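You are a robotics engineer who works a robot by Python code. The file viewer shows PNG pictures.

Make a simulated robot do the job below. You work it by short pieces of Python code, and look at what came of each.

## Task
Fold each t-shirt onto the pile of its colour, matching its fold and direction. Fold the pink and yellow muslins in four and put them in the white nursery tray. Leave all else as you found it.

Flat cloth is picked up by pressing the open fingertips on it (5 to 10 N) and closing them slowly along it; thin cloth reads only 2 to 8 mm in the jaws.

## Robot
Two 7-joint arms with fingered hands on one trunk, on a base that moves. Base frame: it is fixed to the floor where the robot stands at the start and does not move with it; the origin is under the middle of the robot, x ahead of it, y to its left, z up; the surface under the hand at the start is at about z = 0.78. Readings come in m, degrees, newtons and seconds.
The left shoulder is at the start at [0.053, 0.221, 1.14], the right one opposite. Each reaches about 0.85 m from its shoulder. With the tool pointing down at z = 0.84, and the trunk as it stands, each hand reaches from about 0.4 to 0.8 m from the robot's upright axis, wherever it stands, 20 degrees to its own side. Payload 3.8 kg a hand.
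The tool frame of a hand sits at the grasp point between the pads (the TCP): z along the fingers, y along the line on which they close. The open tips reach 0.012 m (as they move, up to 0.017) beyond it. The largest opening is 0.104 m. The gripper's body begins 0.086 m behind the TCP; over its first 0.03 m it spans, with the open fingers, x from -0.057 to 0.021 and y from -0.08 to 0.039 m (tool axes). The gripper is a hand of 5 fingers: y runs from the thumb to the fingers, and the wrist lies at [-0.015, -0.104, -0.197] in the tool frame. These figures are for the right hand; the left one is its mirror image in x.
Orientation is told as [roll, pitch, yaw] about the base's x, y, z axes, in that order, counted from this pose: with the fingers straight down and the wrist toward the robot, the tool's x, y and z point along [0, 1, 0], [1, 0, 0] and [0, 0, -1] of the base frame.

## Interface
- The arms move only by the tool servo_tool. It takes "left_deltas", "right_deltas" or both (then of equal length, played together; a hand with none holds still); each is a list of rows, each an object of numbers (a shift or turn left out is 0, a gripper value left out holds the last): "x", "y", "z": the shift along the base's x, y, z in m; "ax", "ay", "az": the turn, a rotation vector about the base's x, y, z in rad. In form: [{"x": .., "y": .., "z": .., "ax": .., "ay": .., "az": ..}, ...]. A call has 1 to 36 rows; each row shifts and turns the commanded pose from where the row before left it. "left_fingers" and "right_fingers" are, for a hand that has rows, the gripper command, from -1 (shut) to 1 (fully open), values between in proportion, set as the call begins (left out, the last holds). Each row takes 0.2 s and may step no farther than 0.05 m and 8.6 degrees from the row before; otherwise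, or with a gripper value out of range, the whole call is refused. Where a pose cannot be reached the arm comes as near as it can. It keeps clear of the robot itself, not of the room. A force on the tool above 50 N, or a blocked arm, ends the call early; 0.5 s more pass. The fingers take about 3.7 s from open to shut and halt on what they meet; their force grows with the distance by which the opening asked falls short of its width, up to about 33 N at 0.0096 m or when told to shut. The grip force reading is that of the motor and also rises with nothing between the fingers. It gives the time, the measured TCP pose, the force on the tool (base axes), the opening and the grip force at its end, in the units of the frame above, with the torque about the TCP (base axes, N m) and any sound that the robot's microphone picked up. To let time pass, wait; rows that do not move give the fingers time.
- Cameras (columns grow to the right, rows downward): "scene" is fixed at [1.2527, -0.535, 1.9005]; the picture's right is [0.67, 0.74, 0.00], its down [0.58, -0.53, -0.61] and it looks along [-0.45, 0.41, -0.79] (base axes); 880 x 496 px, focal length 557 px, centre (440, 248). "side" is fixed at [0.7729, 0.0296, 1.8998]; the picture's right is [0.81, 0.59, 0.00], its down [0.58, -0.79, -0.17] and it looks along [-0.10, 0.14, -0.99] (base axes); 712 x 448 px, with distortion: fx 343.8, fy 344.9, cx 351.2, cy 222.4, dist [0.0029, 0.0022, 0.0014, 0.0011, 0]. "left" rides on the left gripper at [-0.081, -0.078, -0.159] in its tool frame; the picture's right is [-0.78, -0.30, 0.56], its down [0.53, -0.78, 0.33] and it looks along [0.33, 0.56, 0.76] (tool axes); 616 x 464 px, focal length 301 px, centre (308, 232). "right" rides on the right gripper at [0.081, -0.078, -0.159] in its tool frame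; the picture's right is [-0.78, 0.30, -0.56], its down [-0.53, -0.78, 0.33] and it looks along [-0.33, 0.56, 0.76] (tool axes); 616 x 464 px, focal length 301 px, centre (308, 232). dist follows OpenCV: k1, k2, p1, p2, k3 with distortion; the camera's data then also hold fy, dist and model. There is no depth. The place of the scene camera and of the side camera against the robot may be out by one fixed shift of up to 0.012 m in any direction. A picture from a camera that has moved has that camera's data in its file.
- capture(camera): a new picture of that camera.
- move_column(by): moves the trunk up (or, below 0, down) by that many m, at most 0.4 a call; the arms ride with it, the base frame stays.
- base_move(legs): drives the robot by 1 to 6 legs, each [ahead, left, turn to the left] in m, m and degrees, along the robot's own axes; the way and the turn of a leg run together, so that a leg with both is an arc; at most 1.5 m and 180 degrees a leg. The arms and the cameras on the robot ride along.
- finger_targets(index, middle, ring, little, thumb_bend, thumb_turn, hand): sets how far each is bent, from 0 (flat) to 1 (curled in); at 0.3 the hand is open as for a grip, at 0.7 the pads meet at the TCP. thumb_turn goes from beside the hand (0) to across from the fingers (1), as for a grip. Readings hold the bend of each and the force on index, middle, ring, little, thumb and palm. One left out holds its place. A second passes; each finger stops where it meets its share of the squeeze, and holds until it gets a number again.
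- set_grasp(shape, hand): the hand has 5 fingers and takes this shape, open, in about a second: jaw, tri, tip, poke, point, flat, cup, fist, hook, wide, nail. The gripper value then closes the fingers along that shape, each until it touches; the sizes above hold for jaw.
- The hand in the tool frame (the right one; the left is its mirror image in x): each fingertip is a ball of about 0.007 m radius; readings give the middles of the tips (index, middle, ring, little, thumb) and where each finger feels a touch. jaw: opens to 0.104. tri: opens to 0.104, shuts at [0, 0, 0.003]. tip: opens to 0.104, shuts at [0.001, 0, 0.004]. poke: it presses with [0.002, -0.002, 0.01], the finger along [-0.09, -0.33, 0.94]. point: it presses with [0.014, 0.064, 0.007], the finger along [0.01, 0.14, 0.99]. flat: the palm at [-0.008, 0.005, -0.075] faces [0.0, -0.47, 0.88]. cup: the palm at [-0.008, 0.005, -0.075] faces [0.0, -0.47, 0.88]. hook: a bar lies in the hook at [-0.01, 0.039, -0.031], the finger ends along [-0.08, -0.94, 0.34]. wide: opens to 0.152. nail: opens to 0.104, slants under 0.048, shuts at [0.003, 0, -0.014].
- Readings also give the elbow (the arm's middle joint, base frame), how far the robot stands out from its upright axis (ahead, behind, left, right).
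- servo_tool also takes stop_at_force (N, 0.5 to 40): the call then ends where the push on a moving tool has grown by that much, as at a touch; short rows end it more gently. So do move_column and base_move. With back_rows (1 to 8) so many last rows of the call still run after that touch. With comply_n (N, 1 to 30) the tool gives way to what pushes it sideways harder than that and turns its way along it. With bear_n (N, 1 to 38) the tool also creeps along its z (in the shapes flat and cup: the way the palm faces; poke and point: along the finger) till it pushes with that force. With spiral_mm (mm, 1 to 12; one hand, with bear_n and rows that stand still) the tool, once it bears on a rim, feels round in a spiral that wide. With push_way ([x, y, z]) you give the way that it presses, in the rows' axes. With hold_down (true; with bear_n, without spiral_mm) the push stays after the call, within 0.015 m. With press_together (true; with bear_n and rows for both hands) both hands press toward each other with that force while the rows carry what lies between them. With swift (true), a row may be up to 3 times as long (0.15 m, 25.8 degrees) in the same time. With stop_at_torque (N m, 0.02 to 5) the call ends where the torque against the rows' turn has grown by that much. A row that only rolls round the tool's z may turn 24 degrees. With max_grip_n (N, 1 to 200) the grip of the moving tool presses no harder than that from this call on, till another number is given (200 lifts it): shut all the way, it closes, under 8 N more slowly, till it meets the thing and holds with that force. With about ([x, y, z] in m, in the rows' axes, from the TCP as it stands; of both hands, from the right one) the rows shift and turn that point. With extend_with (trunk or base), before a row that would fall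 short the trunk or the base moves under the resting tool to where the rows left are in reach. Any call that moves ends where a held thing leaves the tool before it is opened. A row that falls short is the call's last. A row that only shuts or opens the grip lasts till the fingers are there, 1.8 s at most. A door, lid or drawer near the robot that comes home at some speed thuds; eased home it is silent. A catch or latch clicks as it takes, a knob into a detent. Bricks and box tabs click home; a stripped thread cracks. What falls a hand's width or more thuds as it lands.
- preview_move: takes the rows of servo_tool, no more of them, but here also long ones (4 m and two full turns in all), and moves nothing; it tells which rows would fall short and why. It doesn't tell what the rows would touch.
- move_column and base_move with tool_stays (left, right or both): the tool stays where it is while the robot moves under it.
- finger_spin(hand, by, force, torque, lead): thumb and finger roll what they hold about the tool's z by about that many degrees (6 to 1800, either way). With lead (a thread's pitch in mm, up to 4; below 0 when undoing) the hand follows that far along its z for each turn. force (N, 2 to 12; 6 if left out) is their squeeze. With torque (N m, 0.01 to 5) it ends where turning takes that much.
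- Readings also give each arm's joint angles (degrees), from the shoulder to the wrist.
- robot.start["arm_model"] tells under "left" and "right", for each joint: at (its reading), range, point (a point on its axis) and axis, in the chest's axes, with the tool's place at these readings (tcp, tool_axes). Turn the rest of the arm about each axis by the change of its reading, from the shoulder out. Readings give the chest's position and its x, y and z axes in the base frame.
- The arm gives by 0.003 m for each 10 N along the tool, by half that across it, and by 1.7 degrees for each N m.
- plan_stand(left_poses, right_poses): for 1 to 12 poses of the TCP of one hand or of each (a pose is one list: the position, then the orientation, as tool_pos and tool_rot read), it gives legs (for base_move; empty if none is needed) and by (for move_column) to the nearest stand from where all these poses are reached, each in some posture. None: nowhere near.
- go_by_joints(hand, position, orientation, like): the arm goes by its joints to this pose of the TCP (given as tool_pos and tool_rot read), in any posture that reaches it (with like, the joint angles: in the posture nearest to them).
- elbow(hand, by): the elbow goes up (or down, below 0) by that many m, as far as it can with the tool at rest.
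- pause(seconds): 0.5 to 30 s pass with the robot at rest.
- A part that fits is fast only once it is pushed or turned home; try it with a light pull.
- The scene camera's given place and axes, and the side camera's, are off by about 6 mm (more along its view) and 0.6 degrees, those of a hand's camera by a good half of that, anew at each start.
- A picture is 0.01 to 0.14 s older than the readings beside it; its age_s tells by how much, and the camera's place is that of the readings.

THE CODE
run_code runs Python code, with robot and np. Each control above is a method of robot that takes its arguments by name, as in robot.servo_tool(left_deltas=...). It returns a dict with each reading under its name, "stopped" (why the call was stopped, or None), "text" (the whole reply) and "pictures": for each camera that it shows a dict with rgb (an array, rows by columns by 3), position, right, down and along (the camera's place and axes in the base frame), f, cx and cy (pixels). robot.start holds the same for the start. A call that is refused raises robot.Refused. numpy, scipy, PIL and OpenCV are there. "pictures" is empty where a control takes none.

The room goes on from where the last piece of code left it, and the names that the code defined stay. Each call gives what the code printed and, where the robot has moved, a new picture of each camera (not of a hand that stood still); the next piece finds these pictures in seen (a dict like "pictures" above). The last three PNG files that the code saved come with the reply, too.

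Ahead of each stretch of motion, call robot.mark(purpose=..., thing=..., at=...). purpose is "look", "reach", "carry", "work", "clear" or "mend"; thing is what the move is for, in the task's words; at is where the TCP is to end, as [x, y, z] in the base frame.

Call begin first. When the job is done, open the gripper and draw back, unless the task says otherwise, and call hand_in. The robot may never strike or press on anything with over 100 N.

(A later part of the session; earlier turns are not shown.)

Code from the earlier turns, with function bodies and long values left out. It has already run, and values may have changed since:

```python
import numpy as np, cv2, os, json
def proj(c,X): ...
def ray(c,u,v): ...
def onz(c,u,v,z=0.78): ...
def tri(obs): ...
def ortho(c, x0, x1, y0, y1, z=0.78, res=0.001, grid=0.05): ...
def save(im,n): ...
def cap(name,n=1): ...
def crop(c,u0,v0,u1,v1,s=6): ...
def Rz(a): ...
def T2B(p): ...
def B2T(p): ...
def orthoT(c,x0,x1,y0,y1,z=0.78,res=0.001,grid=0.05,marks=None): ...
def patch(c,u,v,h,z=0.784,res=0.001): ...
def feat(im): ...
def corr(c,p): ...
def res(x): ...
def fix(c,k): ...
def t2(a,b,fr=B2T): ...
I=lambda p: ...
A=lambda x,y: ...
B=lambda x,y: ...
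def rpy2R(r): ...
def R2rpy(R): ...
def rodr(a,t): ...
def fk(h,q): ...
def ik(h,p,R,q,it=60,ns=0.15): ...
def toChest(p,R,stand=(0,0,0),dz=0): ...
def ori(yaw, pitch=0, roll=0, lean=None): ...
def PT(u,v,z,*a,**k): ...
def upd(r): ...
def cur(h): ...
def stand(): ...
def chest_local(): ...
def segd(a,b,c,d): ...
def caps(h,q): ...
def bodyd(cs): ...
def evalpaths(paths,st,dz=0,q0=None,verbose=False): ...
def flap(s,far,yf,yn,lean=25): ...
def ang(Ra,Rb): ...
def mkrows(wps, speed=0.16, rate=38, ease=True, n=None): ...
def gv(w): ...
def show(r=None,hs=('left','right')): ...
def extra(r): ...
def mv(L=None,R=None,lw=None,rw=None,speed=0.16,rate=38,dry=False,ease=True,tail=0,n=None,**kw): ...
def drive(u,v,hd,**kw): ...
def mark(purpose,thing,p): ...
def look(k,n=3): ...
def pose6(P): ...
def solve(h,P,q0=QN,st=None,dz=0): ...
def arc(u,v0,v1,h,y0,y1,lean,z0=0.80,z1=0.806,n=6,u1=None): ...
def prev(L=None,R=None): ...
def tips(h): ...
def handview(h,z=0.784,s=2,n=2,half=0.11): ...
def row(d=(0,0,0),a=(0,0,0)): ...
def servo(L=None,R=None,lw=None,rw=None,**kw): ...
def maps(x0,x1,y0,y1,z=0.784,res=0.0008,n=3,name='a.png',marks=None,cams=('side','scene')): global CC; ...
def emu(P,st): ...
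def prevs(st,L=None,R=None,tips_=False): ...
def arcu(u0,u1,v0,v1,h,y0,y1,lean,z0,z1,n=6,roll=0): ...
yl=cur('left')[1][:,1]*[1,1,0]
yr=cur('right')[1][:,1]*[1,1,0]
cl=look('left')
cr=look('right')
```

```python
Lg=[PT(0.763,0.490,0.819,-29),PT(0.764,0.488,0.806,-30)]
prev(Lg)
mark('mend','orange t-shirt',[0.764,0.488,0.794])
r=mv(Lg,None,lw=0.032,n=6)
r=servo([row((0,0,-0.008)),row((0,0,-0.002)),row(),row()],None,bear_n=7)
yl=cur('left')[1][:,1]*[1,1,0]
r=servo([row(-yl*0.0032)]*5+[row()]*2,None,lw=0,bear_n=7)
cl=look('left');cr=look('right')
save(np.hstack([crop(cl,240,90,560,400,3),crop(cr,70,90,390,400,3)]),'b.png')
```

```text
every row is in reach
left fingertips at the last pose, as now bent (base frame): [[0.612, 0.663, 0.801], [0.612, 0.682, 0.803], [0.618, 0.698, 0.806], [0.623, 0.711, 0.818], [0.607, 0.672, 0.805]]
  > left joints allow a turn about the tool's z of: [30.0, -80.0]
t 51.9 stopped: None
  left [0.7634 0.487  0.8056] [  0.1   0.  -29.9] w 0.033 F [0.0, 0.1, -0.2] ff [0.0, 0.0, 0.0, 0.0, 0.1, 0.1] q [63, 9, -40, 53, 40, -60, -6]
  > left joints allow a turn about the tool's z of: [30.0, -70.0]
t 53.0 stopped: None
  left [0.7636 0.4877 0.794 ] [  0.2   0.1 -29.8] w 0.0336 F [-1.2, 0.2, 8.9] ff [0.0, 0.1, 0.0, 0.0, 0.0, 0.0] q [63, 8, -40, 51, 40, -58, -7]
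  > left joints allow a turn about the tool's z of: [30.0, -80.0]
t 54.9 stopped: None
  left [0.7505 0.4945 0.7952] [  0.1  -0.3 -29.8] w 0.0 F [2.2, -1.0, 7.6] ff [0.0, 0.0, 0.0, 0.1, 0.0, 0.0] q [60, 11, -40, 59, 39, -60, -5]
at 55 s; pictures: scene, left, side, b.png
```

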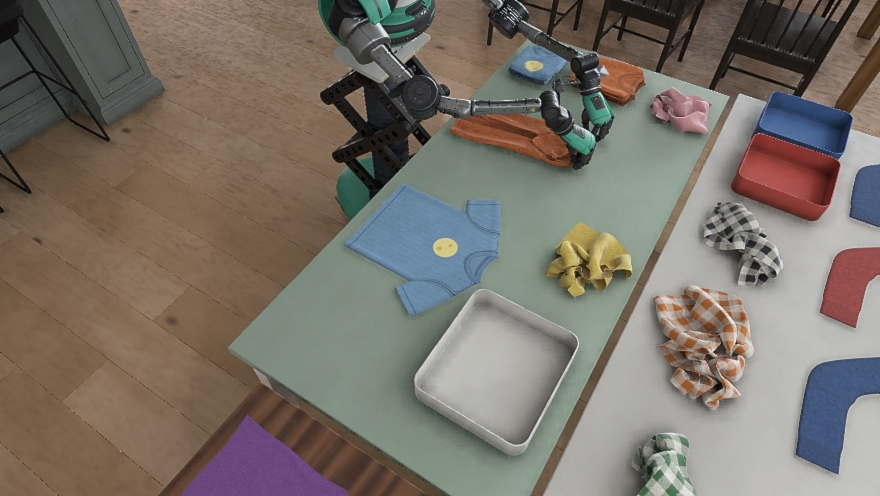

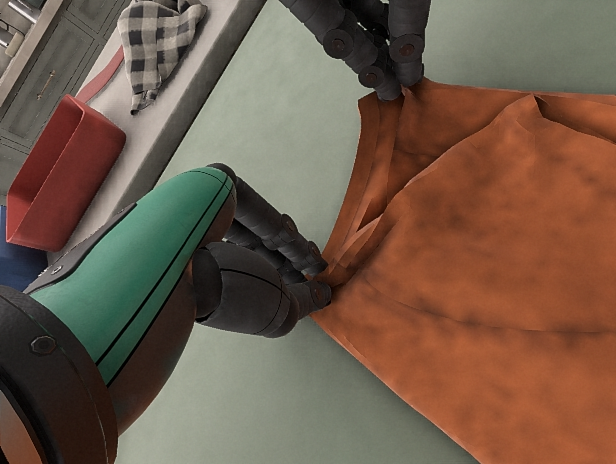

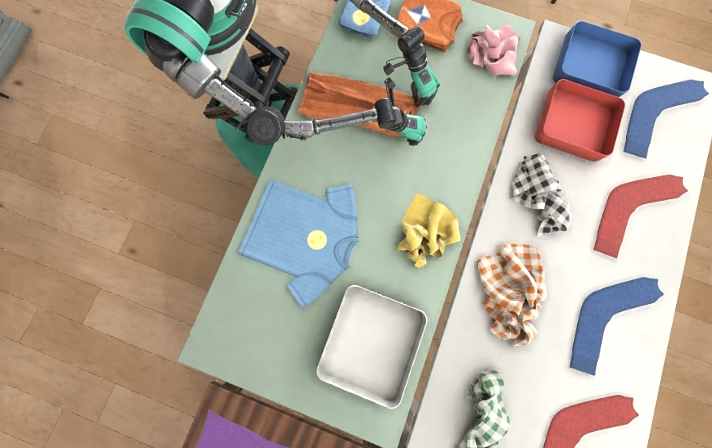

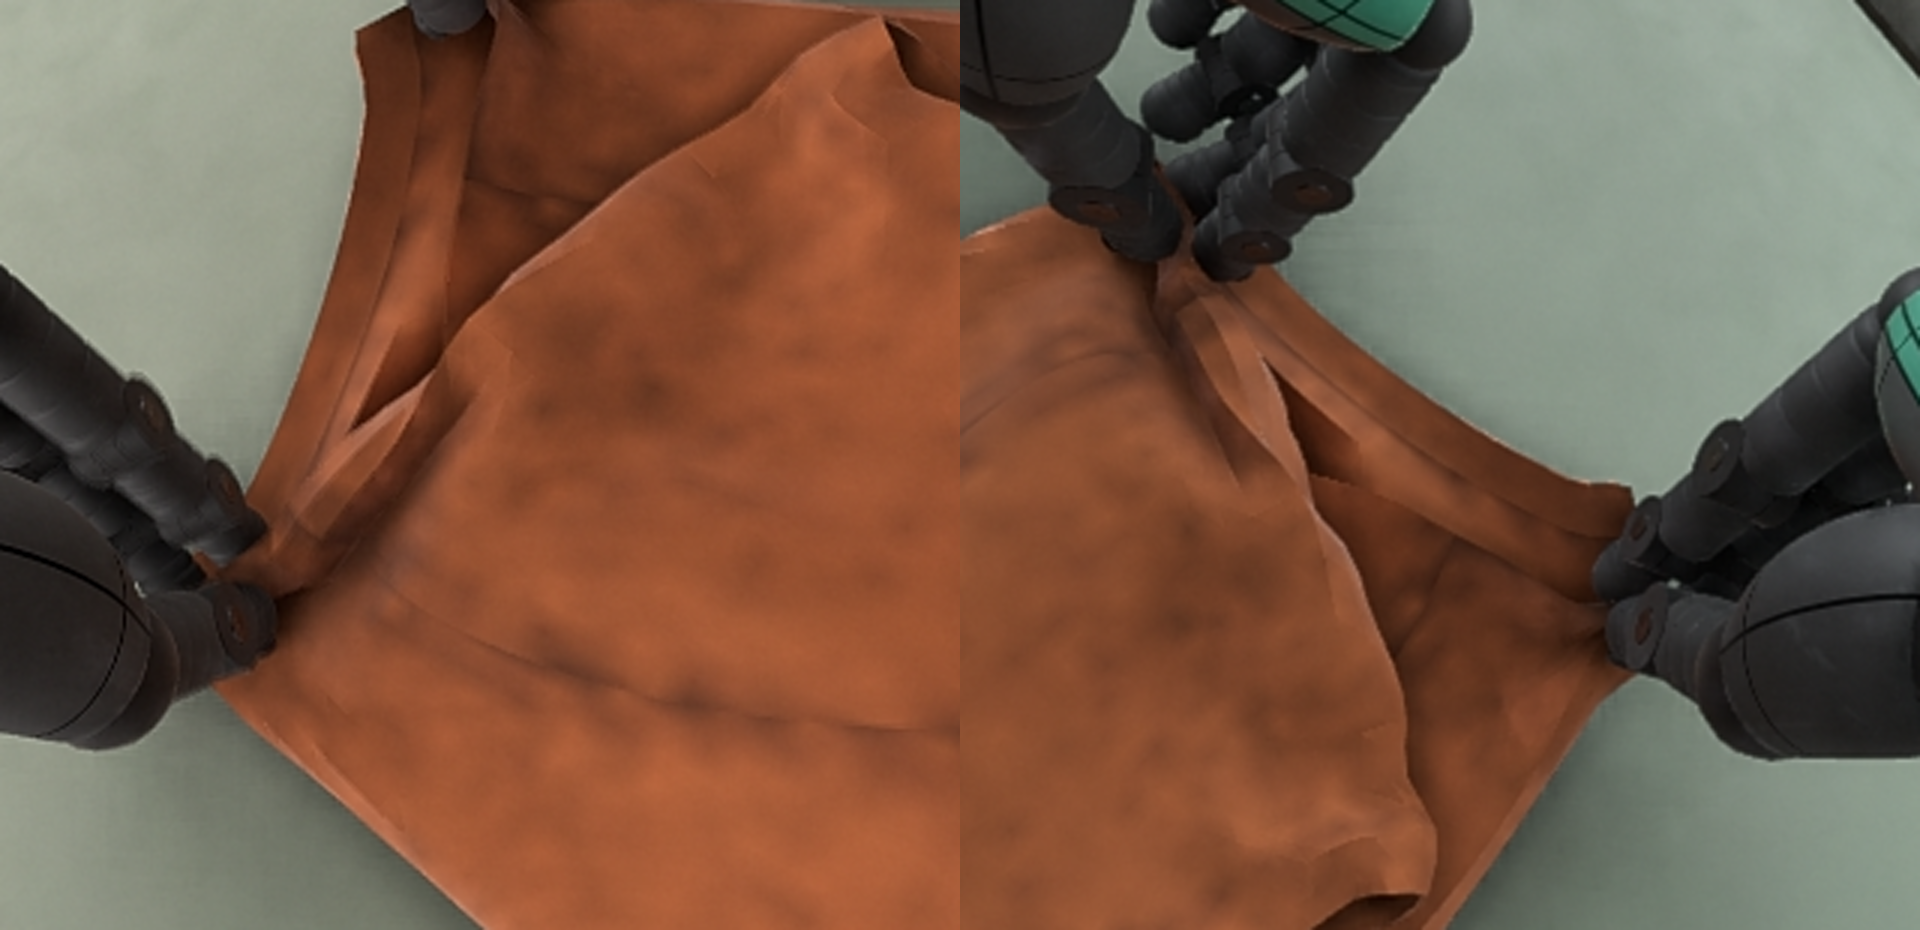

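```python
La=[PT(0.742,0.4945,0.83,-30,lean=(-1,0,4)),PT(0.705,0.491,0.875,-30,lean=(-1,0,10)),PT(0.635,0.482,0.905,-30,lean=(-1,0,16))]
Ra=[PT(0.758,0.365,0.838,21,roll=6,lean=(-1,0,4)),PT(0.718,0.361,0.879,22,roll=6,lean=(-1,0,10)),PT(0.645,0.353,0.909,23,roll=6,lean=(-1,0,16))]
Lb=[PT(0.44,0.46,0.872,-28,lean=(-1,0,26)),PT(0.405,0.455,0.84,-27,lean=(-1,0,30)),PT(0.392,0.4535,0.82,-27,lean=(-1,0,32))]
Rb=[PT(0.447,0.331,0.876,25,roll=6,lean=(-1,0,26)),PT(0.411,0.326,0.844,26,roll=6,lean=(-1,0,30)),PT(0.397,0.3245,0.824,26,roll=6,lean=(-1,0,32))]
prev(La,Ra)
prevs((-0.068,0.415,0),[PT(0.495,0.47,0.905,-30,lean=(-1,0,16))]+Lb,[PT(0.505,0.341,0.909,23,roll=6,lean=(-1,0,16))]+Rb)
```

```text
every row is in reach
left fingertips at the last pose, as now bent (base frame): [[0.489, 0.627, 0.895], [0.491, 0.644, 0.897], [0.491, 0.66, 0.903], [0.493, 0.673, 0.917], [0.477, 0.636, 0.894]]
right fingertips at the last pose, as now bent (base frame): [[0.53, 0.519, 0.905], [0.541, 0.504, 0.905], [0.547, 0.489, 0.909], [0.555, 0.477, 0.921], [0.527, 0.507, 0.905]]
(-0.068, 0.415, 0) every row is in reach
at 55 s; pictures: scene, side
```

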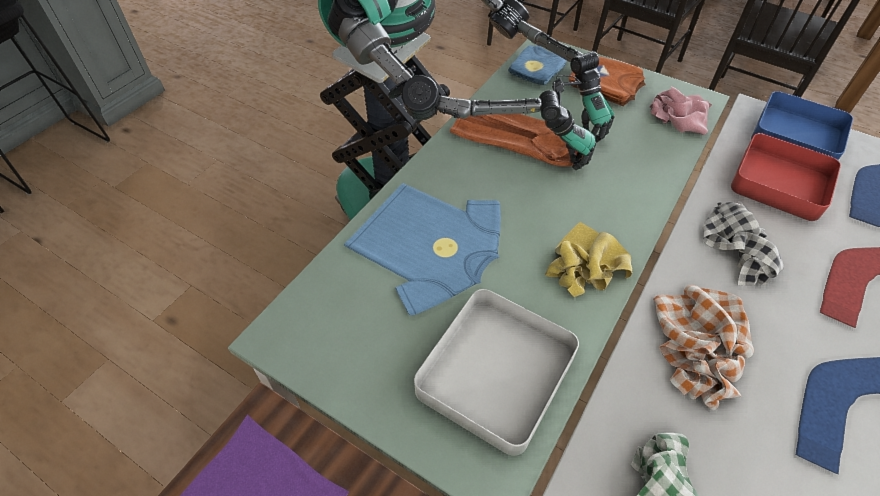

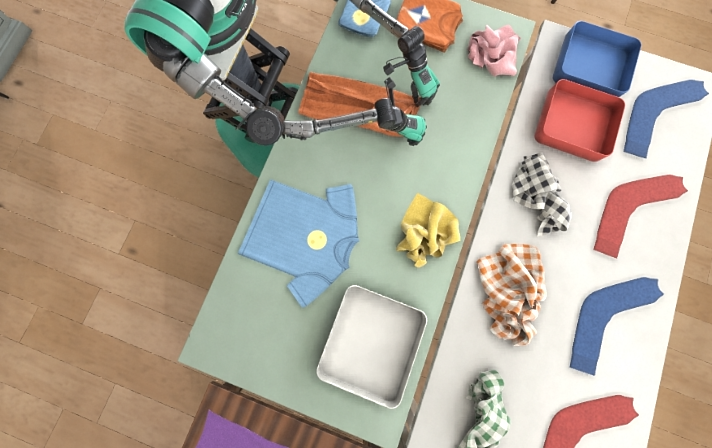

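```python
mark('work','orange t-shirt',Lb[-1])
r=mv(La,Ra,speed=0.11)
```

```text
> left joints allow a turn about the tool's z of: [190.0, -100.0]
  > right joints allow a turn about the tool's z of: [80.0, -190.0]
t 57.7 stopped: None
  left [0.634  0.4837 0.899 ] [  8.2 -13.7 -30.7] w 0.0 F [0.3, -0.1, -0.6] ff [0.0, 0.0, 0.0, 0.0, 0.1, 0.0] q [42, 27, -38, 112, 24, -72, 16]
  right [0.6448 0.3533 0.9083] [  0.1 -14.6  23.8] w 0.0 F [-0.2, 1.0, -0.6] ff [0.1, 0.0, 0.0, 0.1, 0.0, 0.0] q [58, 42, -54, 111, 36, -61, 36]
at 58 s; pictures: scene, right, left, side
```

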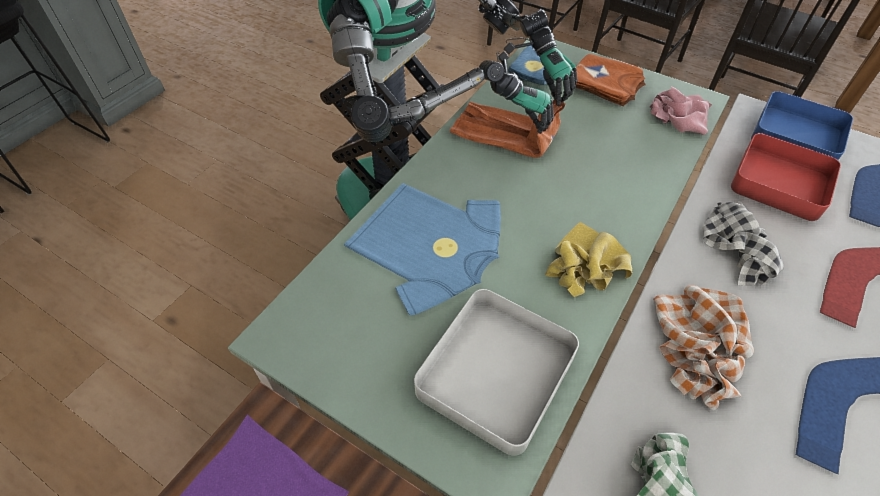

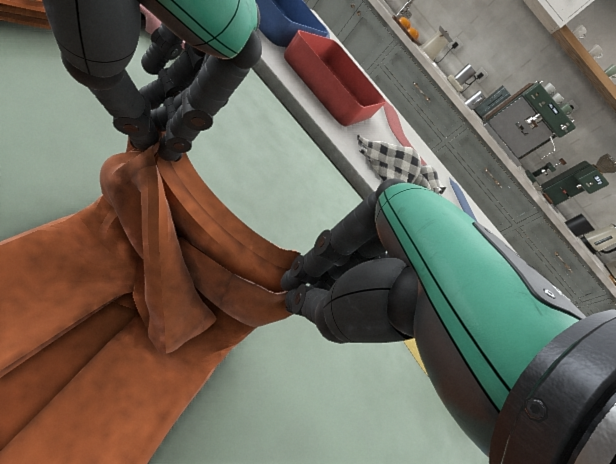

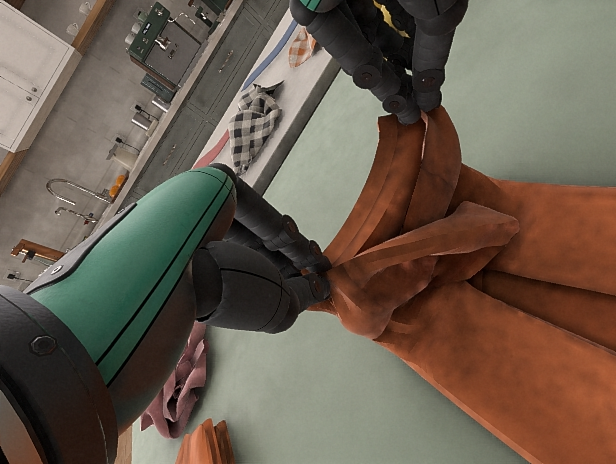

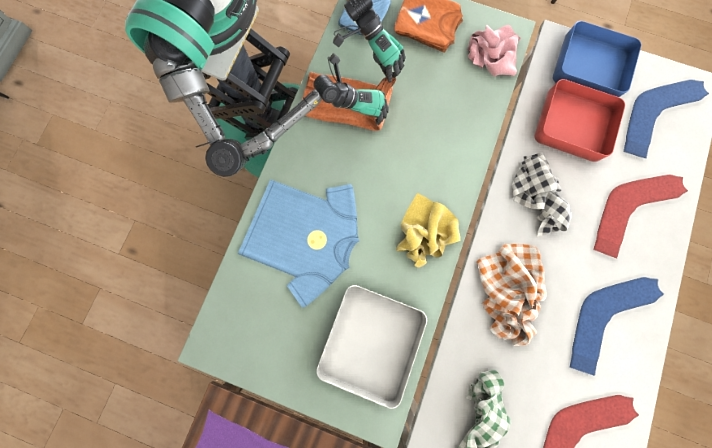

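```python
r=drive(-0.068,0.415,0)
r=mv(Lb,Rb,speed=0.1)
maps(0.28,0.7,0.2,0.6,res=0.0006,z=0.795)
cl=look('left');cr=look('right')
save(np.hstack([crop(cl,240,90,600,440,3),crop(cr,30,90,390,440,3)]),'b.png')
```

```text
stand [-0.068  0.413  0.05 ]
t 59.9 stopped: None
  left [0.4947 0.4707 0.8987] [  8.1 -13.7 -30.8] w 0.0 F [0.0, -0.3, -1.1] ff [0.1, 0.1, 0.0, 0.0, 0.1, 0.0] q [42, 27, -38, 112, 24, -72, 16]
  right [0.5062 0.3408 0.9078] [ -0.2 -14.6  23.8] w 0.0 F [-0.2, 0.6, -0.2] ff [0.0, 0.1, 0.1, 0.0, 0.1, 0.0] q [58, 42, -54, 111, 36, -61, 36]
  > left joints allow a turn about the tool's z of: [290.0, -60.0]
  > right joints allow a turn about the tool's z of: [130.0, -290.0]
t 62.4 stopped: None
  left [0.3912 0.453  0.8205] [ 15.6 -27.9 -30.9] w 0.0 F [0.1, 0.2, -0.9] ff [0.0, 0.0, 0.0, 0.1, 0.0, 0.1] q [12, 33, -45, 128, -19, -54, 33]
  right [0.3962 0.3245 0.8243] [ -9.3 -28.5  30. ] w 0.0 F [0.1, 0.6, 0.3] ff [0.1, 0.0, 0.0, 0.0, 0.0, 0.0] q [27, 56, -55, 131, -11, -46, 57]
at 63 s; pictures: scene, right, left, side, a.png
```

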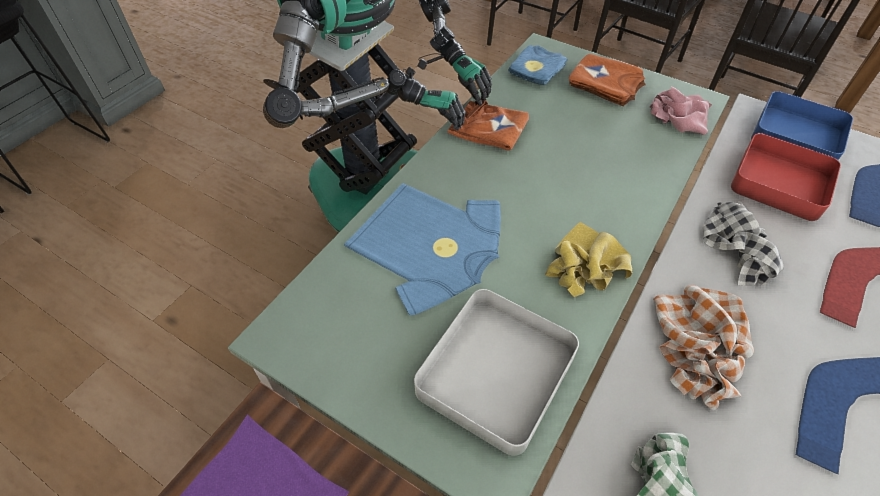

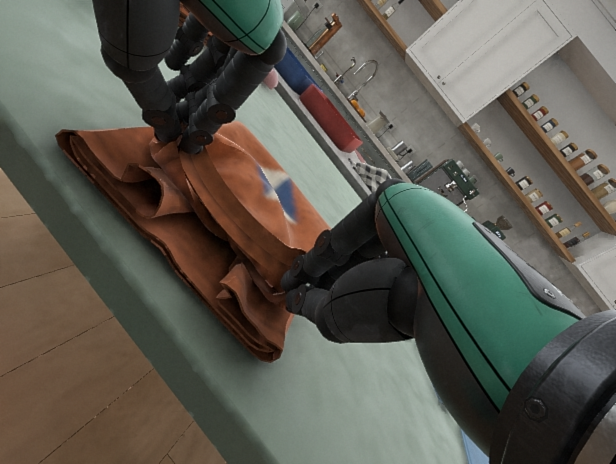

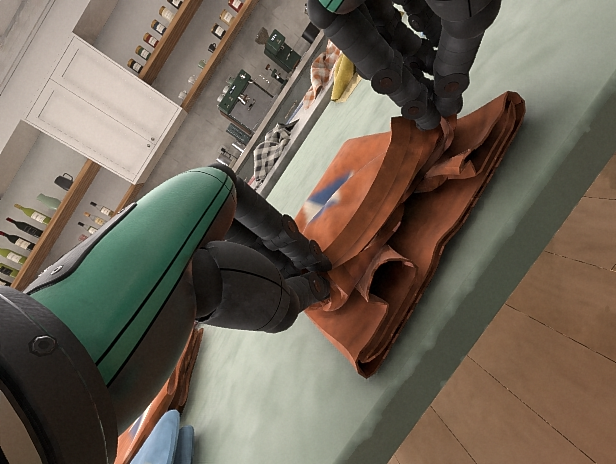

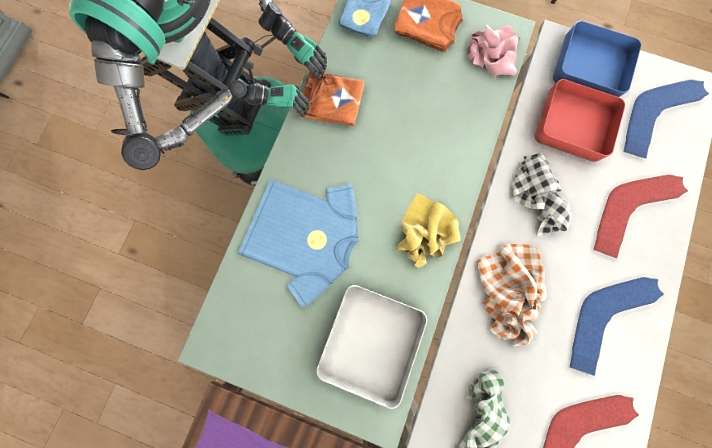

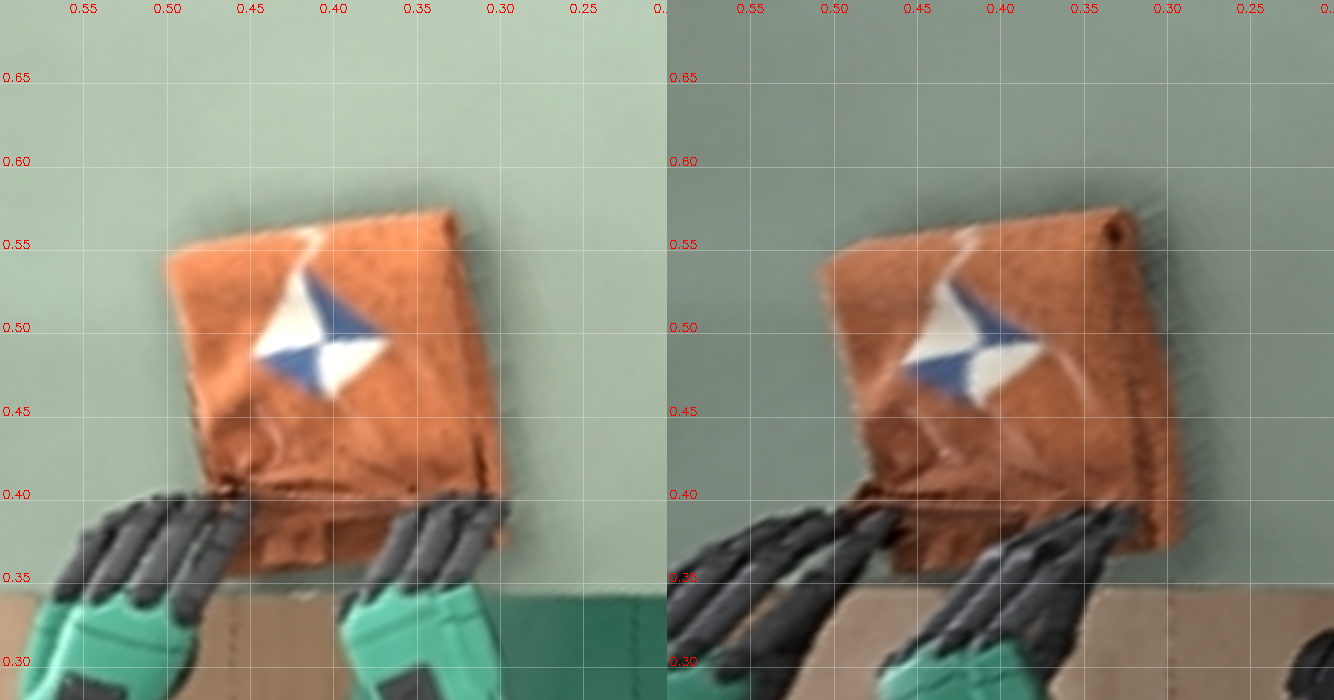

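```python
L1=[PT(0.379,0.452,0.817,-27,lean=(-1,0,44))];R1=[PT(0.388,0.3235,0.821,26,roll=6,lean=(-1,0,44))]
L2=[PT(0.366,0.452,0.82,-28,lean=(-1,0,42)),PT(0.335,0.456,0.832,-32,lean=(-1,0,30))];R2=[PT(0.375,0.3225,0.824,27,roll=6,lean=(-1,0,42)),PT(0.342,0.316,0.836,32,roll=6,lean=(-1,0,30))]
prev(L1+L2,R1+R2)
```

```text
every row is in reach
left fingertips at the last pose, as now bent (base frame): [[0.21, 0.52, 0.828], [0.207, 0.54, 0.831], [0.209, 0.555, 0.84], [0.209, 0.567, 0.855], [0.2, 0.529, 0.827]]
right fingertips at the last pose, as now bent (base frame): [[0.246, 0.403, 0.833], [0.259, 0.39, 0.835], [0.267, 0.376, 0.841], [0.273, 0.365, 0.855], [0.246, 0.391, 0.832]]
at 63 s; pictures: scene, side
```

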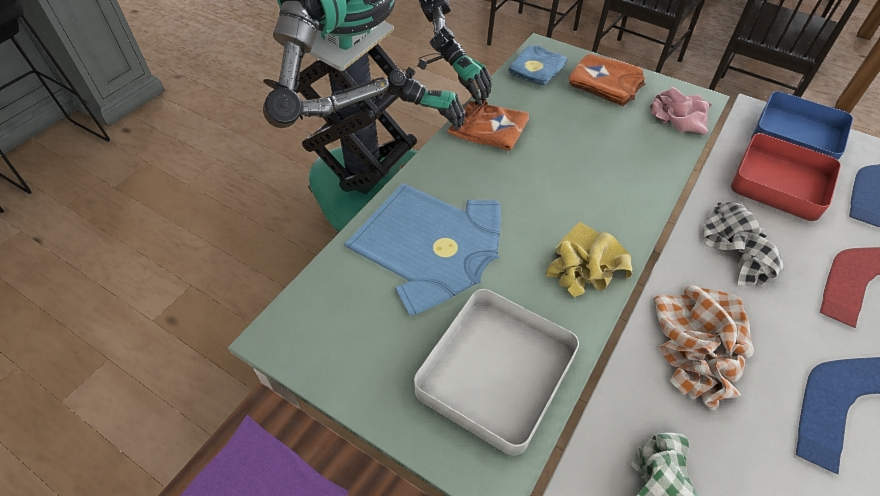

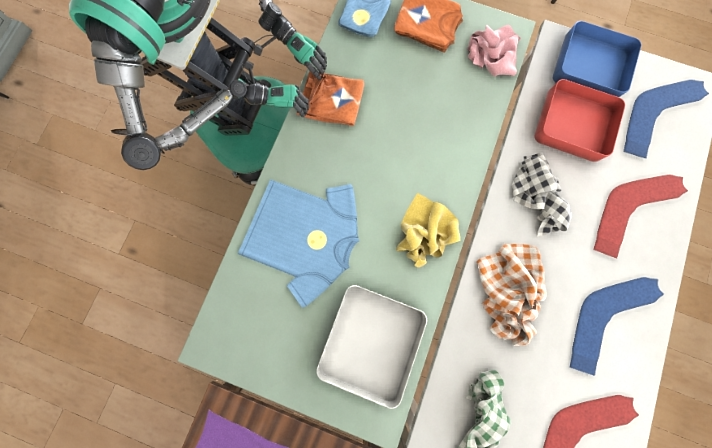

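```python
r=mv(L1,R1,speed=0.06,rate=25)
mark('clear','orange t-shirt',L2[-1])
rows,_=mkrows({'left':[cur('left')]+L2,'right':[cur('right')]+R2},0.06,25)
r=servo([row()]+rows['left'],[row()]+rows['right'],lw=0.02,rw=0.02)
maps(0.28,0.7,0.2,0.6,res=0.0006,z=0.795)
cl=look('left');cr=look('right')
save(np.hstack([crop(cl,200,50,560,400,3),crop(cr,60,50,420,400,3)]),'b.png')
```

```text
> left joints allow a turn about the tool's z of: [300.0, -50.0]
  > right joints allow a turn about the tool's z of: [110.0, -290.0]
t 64.2 stopped: None
  left [0.3785 0.452  0.8164] [ 23.7 -38.4 -35.4] w 0.0 F [-0.2, 0.4, -1.0] ff [0.0, 0.1, 0.0, 0.0, 0.0, 0.0] q [2, 32, -45, 126, -45, -42, 46]
  right [0.3882 0.3237 0.8216] [-16.7 -38.6  34.1] w 0.0 F [0.1, 0.4, 0.0] ff [0.1, 0.0, 0.0, 0.0, 0.0, 0.0] q [17, 55, -54, 130, -40, -42, 69]
  > left joints allow a turn about the tool's z of: [300.0, -60.0]
  > right joints allow a turn about the tool's z of: [120.0, -290.0]
t 66.8 stopped: None
  left [0.3356 0.4563 0.8325] [ 17.5 -25.  -36. ] w 0.0207 F [-0.1, 0.3, -1.2] ff [0.0, 0.1, 0.1, 0.0, 0.1, 0.0] q [7, 39, -46, 138, -18, -57, 30]
  right [0.3422 0.3158 0.8351] [-11.4 -25.1  35.7] w 0.0199 F [0.2, 0.1, -0.1] ff [0.1, 0.0, 0.0, 0.0, 0.0, 0.1] q [24, 65, -56, 141, -10, -47, 55]
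at 67 s; pictures: scene, right, left, side, a.png
```

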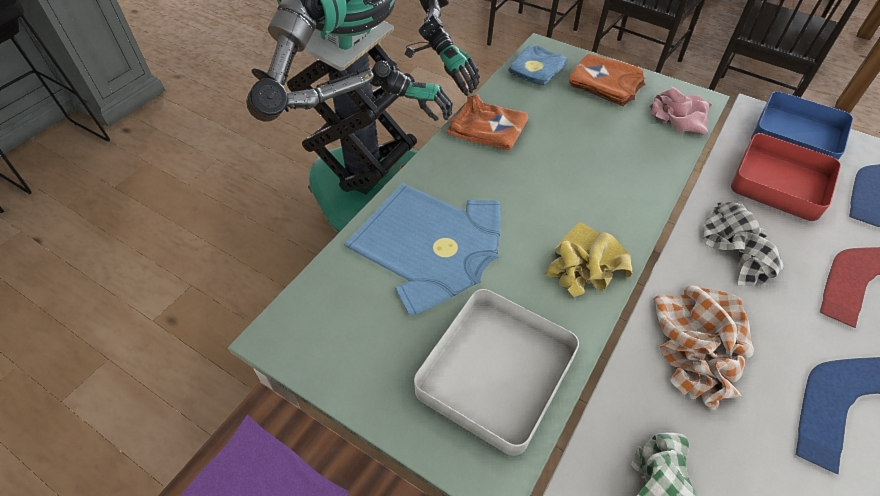

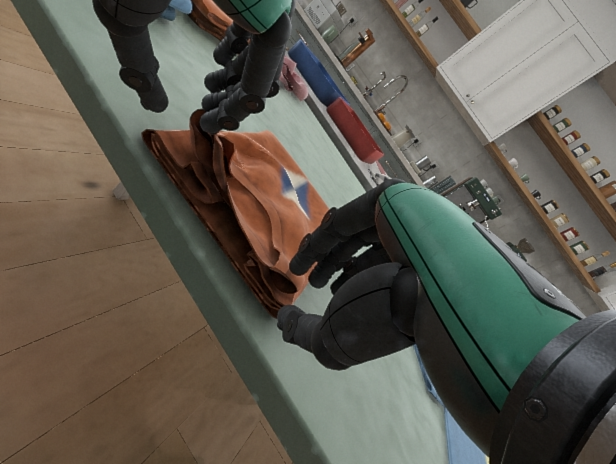

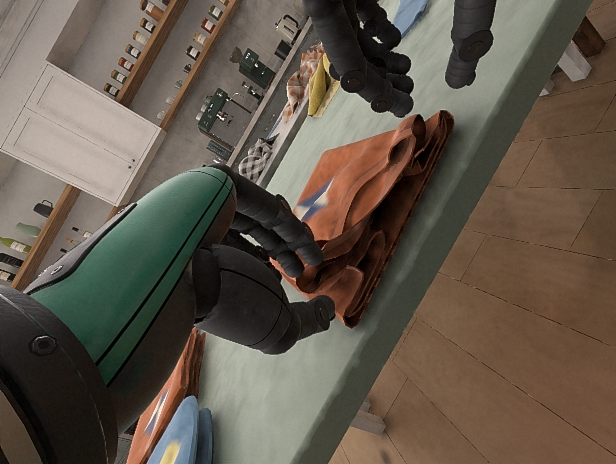

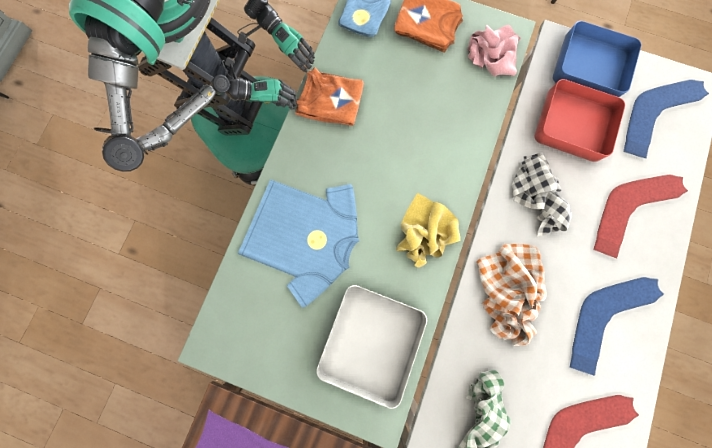

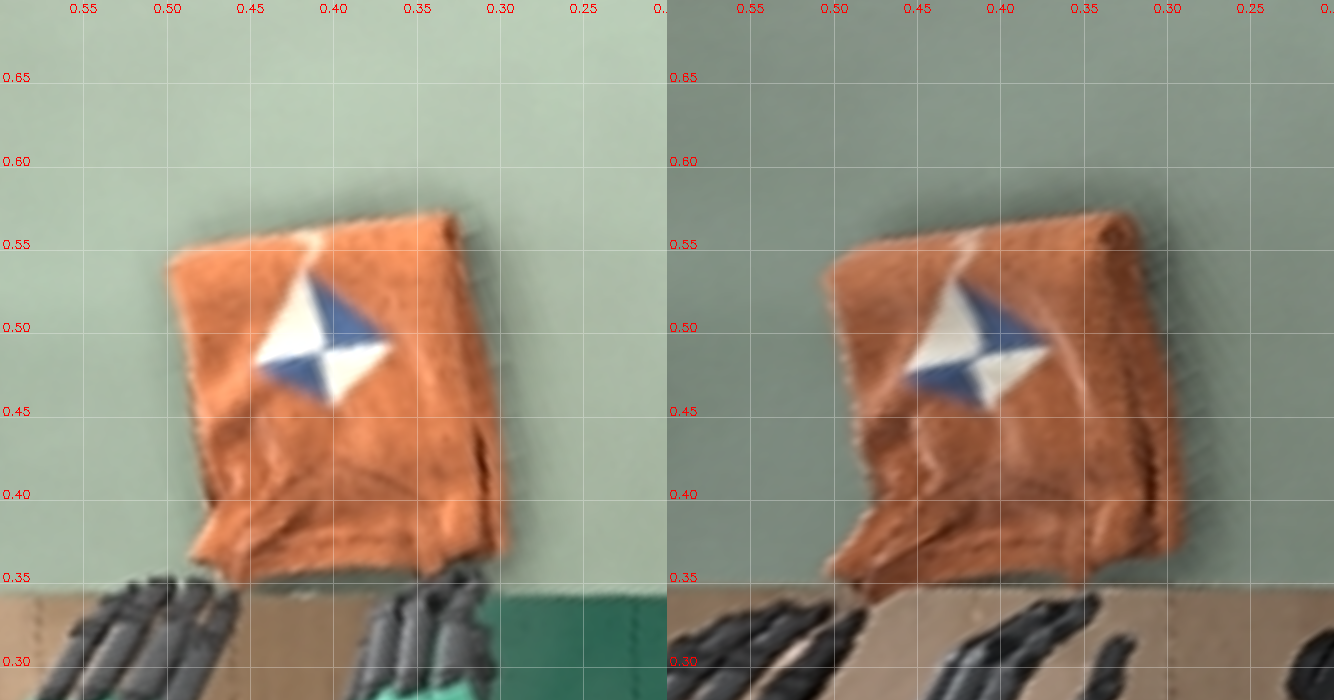

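```python
save(np.hstack([crop(cl,250,80,490,350,4),crop(cr,120,80,360,350,4)]),'b.png')
```

```text
at 67 s; pictures: b.png
```

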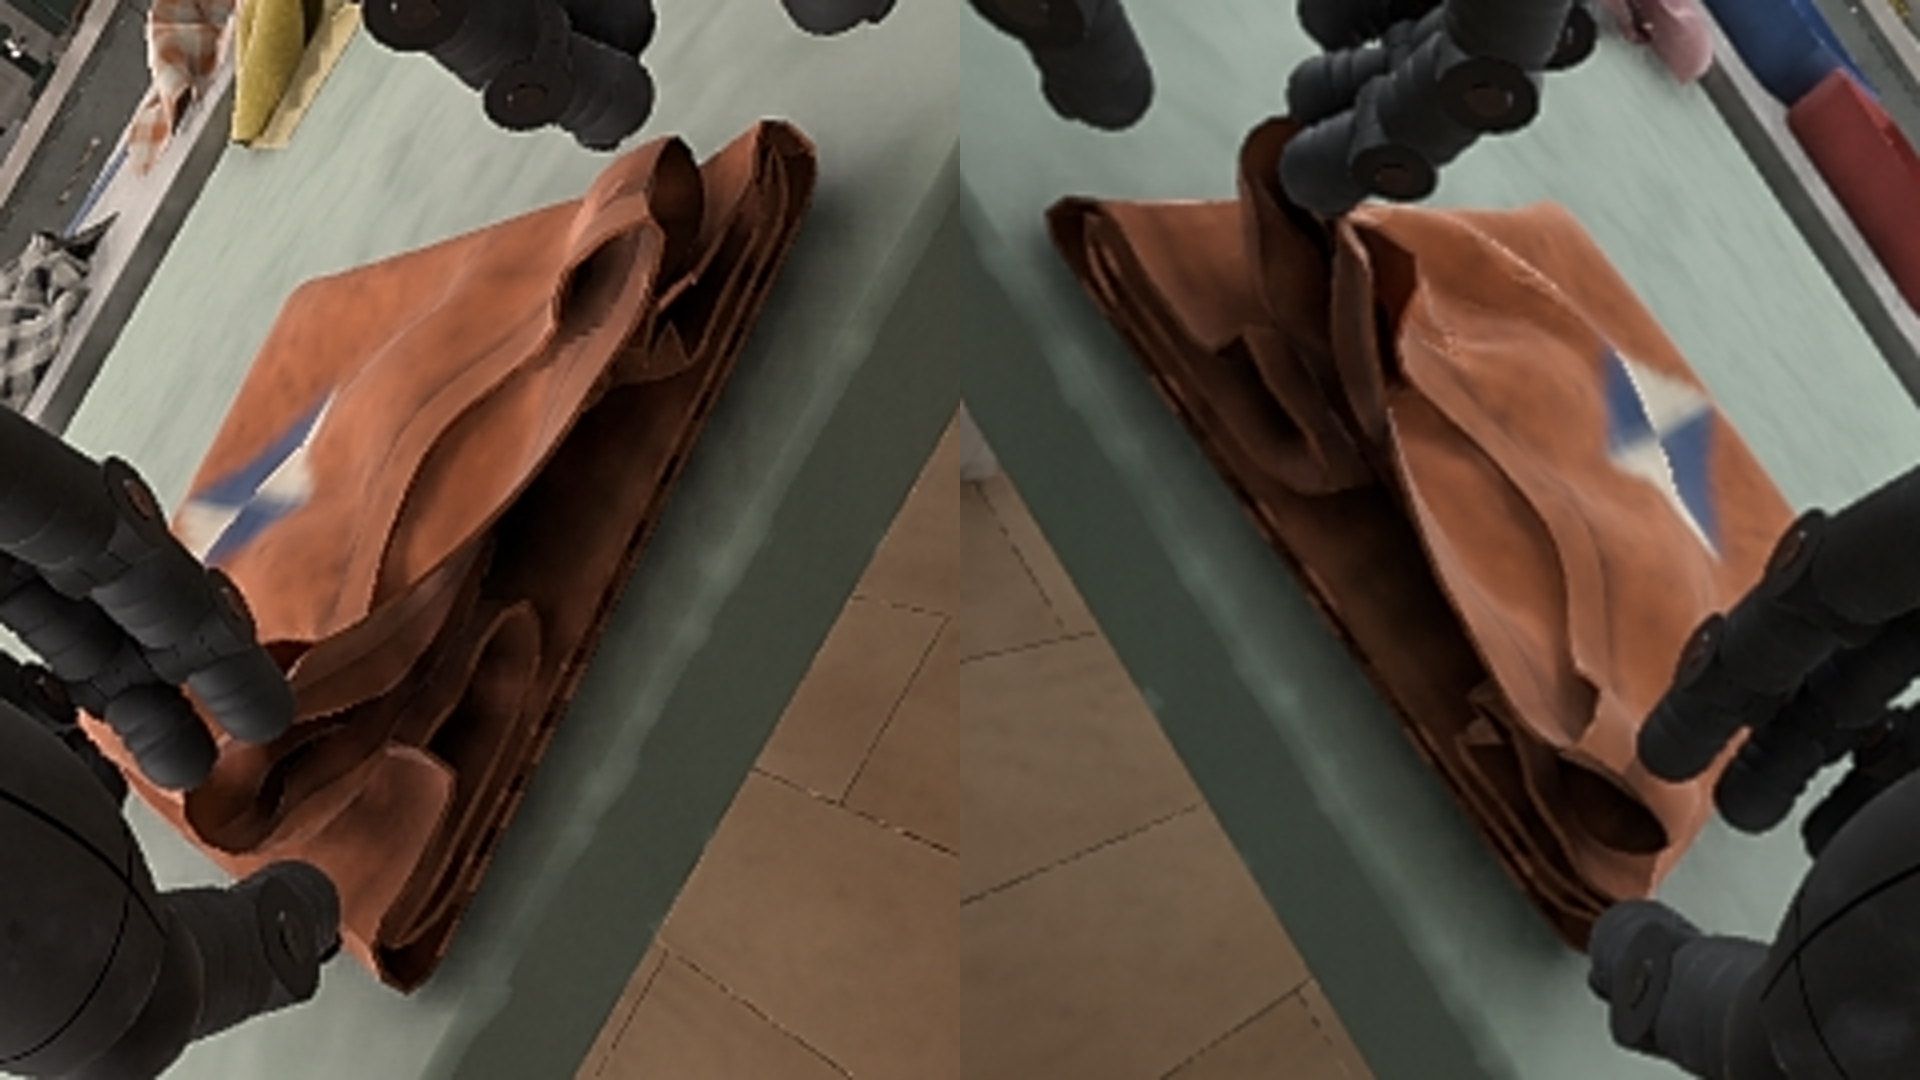

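```python
Ls=[PT(0.41,0.44,0.875,-70,lean=(-1,0,12)),PT(0.461,0.397,0.86,-110),PT(0.461,0.397,0.832,-110)]
Rs=[PT(0.37,0.22,0.875,30,lean=(-1,0,15)),PT(0.39,0.16,0.88,28,lean=(-1,0,12)),PT(0.39,0.15,0.88,28,lean=(-1,0,12))]
def spin(c0,c1,y0,y1,z,n=8):
    return [PT(c0[0]+(c1[0]-c0[0])*min(1,2*f),c0[1]+(c1[1]-c0[1])*f,z,y0+(y1-y0)*f) for f in np.linspace(0,1,n+1)[1:]]
Sp=spin((0.461,0.397),(0.50,0.45),-110,61,0.802)
prev(Ls+Sp,Rs+[Rs[-1]]*len(Sp))
print({k:float(x) for k,x in evalpaths({'left':Ls+Sp,'right':Rs+[Rs[-1]]*len(Sp)},stand(),verbose=True).items()})
```

```text
every row is in reach
left fingertips at the last pose, as now bent (base frame): [[0.374, 0.581, 0.798], [0.357, 0.585, 0.798], [0.341, 0.589, 0.802], [0.328, 0.595, 0.814], [0.36, 0.548, 0.799]]
right fingertips at the last pose, as now bent (base frame): [[0.345, 0.263, 0.879], [0.357, 0.251, 0.881], [0.368, 0.238, 0.886], [0.376, 0.229, 0.9], [0.325, 0.236, 0.875]]
left [0.41  0.44  0.875] [ 53.  40. -53. 115.  59. -65. -14.] 0.0
left [0.461 0.397 0.86 ] [ 73.  15. -60.  66.  92. -84. -68.] 0.0
left [0.461 0.397 0.832] [ 71.  15. -63.  64.  93. -81. -70.] 0.0
left [0.471 0.404 0.802] [ 66.  21. -64.  73.  85. -67. -50.] 0.0
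left [0.481 0.41  0.802] [ 64.  26. -65.  82.  72. -58. -22.] 0.0
left [0.49  0.417 0.802] [ 63.  28. -67.  89.  54. -57.   8.] 0.0
left [0.5   0.424 0.802] [ 62.  26. -66.  92.  37. -64.  36.] 0.0
left [0.5   0.43  0.802] [ 61.  23. -66.  92.  24. -77.  59.] 0.0
left [0.5   0.437 0.802] [ 61.  17. -67.  88.  17. -90.  77.] 0.0
left [0.5   0.443 0.802] [  62.   10.  -66.   81.   14. -102.   93.] 0.0
left [0.5   0.45  0.802] [  64.    3.  -64.   69.   14. -111.  108.] 0.0
right [0.37  0.22  0.875] [ 37.  83. -48. 139.  34. -43.  41.] 0.0
right [0.39 0.16 0.88] [ 38.  90. -47. 132.  51. -35.  30.] 0.0
right [0.39 0.15 0.88] [ 38.  92. -47. 131.  53. -33.  29.] 0.0
right [0.39 0.15 0.88] [ 38.  92. -47. 131.  53. -33.  29.] 0.0
right [0.39 0.15 0.88] [ 38.  92. -47. 131.  53. -33.  29.] 0.0
right [0.39 0.15 0.88] [ 38.  92. -47. 131.  53. -33.  29.] 0.0
right [0.39 0.15 0.88] [ 38.  92. -46. 131.  53. -33.  29.] 0.0
right [0.39 0.15 0.88] [ 38.  92. -46. 131.  53. -33.  29.] 0.0
right [0.39 0.15 0.88] [ 37.  92. -46. 131.  53. -33.  29.] 0.0
right [0.39 0.15 0.88] [ 37.  92. -46. 131.  53. -33.  29.] 0.0
right [0.39 0.15 0.88] [ 37.  92. -46. 131.  53. -33.  29.] 0.0
{'mg': 4.0, 'er': 0.0, 'body': 0.165, 'arms': 0.144, 'elb': 0.97}
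at 67 s; pictures: scene, side
```

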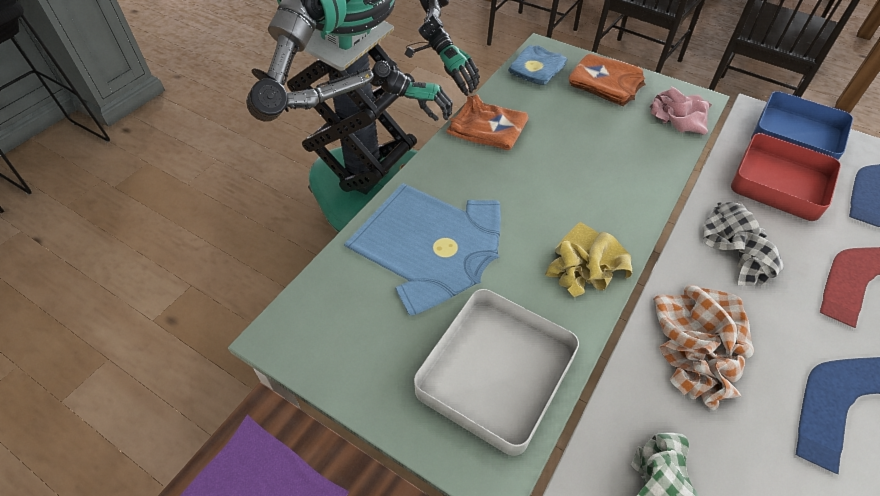

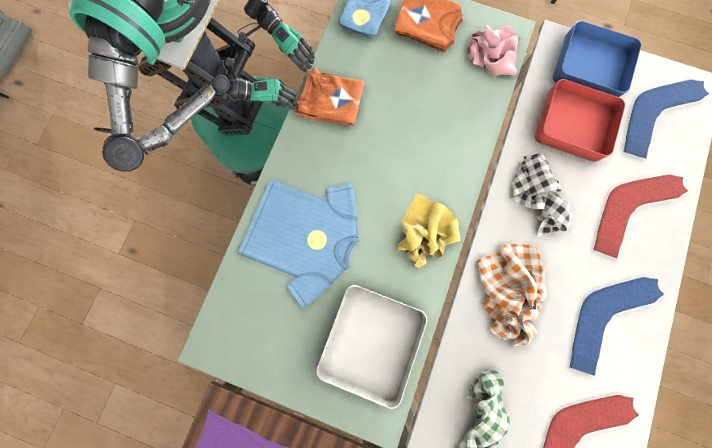

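```python
Ls=[PT(0.345,0.455,0.875,-46,lean=(-1,0,22)),PT(0.42,0.425,0.885,-85,lean=(-1,0,8)),PT(0.461,0.398,0.858,-118),PT(0.461,0.398,0.832,-120)]
Rs=[PT(0.35,0.28,0.865,31,lean=(-1,0,25)),PT(0.38,0.21,0.88,29,lean=(-1,0,20)),PT(0.395,0.18,0.88,28,lean=(-1,0,18)),PT(0.40,0.18,0.88,28,lean=(-1,0,18))]
prev(Ls+spin((0.461,0.398),(0.50,0.46),-120,51,0.802),Rs+[Rs[-1]]*8)
mark('reach','orange t-shirt',[0.461,0.398,0.802])
r=mv(Ls,Rs,lw=0.104,rw=0.06,speed=0.16,rate=40)
r=servo([row((0,0,-0.005))]*7,None,stop_at_force=2.5)
cl=look('left');cr=look('right')
```

```text
right hand would fall short: row 1 (row 1: joint 4 at its end (1 is at the shoulder); short by 0.012 m and 1.0 degrees; another posture of the arm reaches the last pose; with extend_with the robot looks for a place from which the rows are in reach)
left fingertips at the last pose, as now bent (base frame): [[0.374, 0.588, 0.798], [0.358, 0.595, 0.798], [0.343, 0.602, 0.802], [0.331, 0.61, 0.814], [0.354, 0.559, 0.799]]
right fingertips at the last pose, as now bent (base frame): [[0.347, 0.295, 0.881], [0.358, 0.282, 0.883], [0.369, 0.27, 0.889], [0.376, 0.26, 0.903], [0.328, 0.267, 0.873]]
  > right hand out of reach, approached as far as the arm can: row 2 (row 2: joint 4 at its end (1 is at the shoulder); short by 0.005 m and 1.0 degrees)
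  > left joints allow a turn about the tool's z of: [270.0, -90.0]
  > right joints allow a turn about the tool's z of: [0.0, -280.0]
t 67.8 stopped: None
  left [0.3414 0.4553 0.8687] [ 16.7 -18.  -44.4] w 0.0921 F [-0.1, 0.2, -0.7] ff [0.0, 0.0, 0.0, 0.0, 0.1, 0.0] q [20, 41, -44, 141, 7, -65, 18]
  right [0.3478 0.2926 0.8565] [-12.5 -22.5  34.5] w 0.0605 F [0.0, 0.0, 0.1] ff [0.1, 0.1, 0.0, 0.0, 0.0, 0.0] q [28, 70, -53, 144, 0, -50, 52]
  > left joints allow a turn about the tool's z of: [280.0, -80.0]
t 69.7 stopped: None
  left [0.3417 0.4556 0.833 ] [ 16.6 -18.  -44.3] w 0.0972 F [-0.4, 0.2, -0.9] ff [0.0, 0.0, 0.0, 0.1, 0.0, 0.0] q [17, 42, -46, 138, 3, -59, 20]
at 70 s; pictures: scene, right, left, side
```

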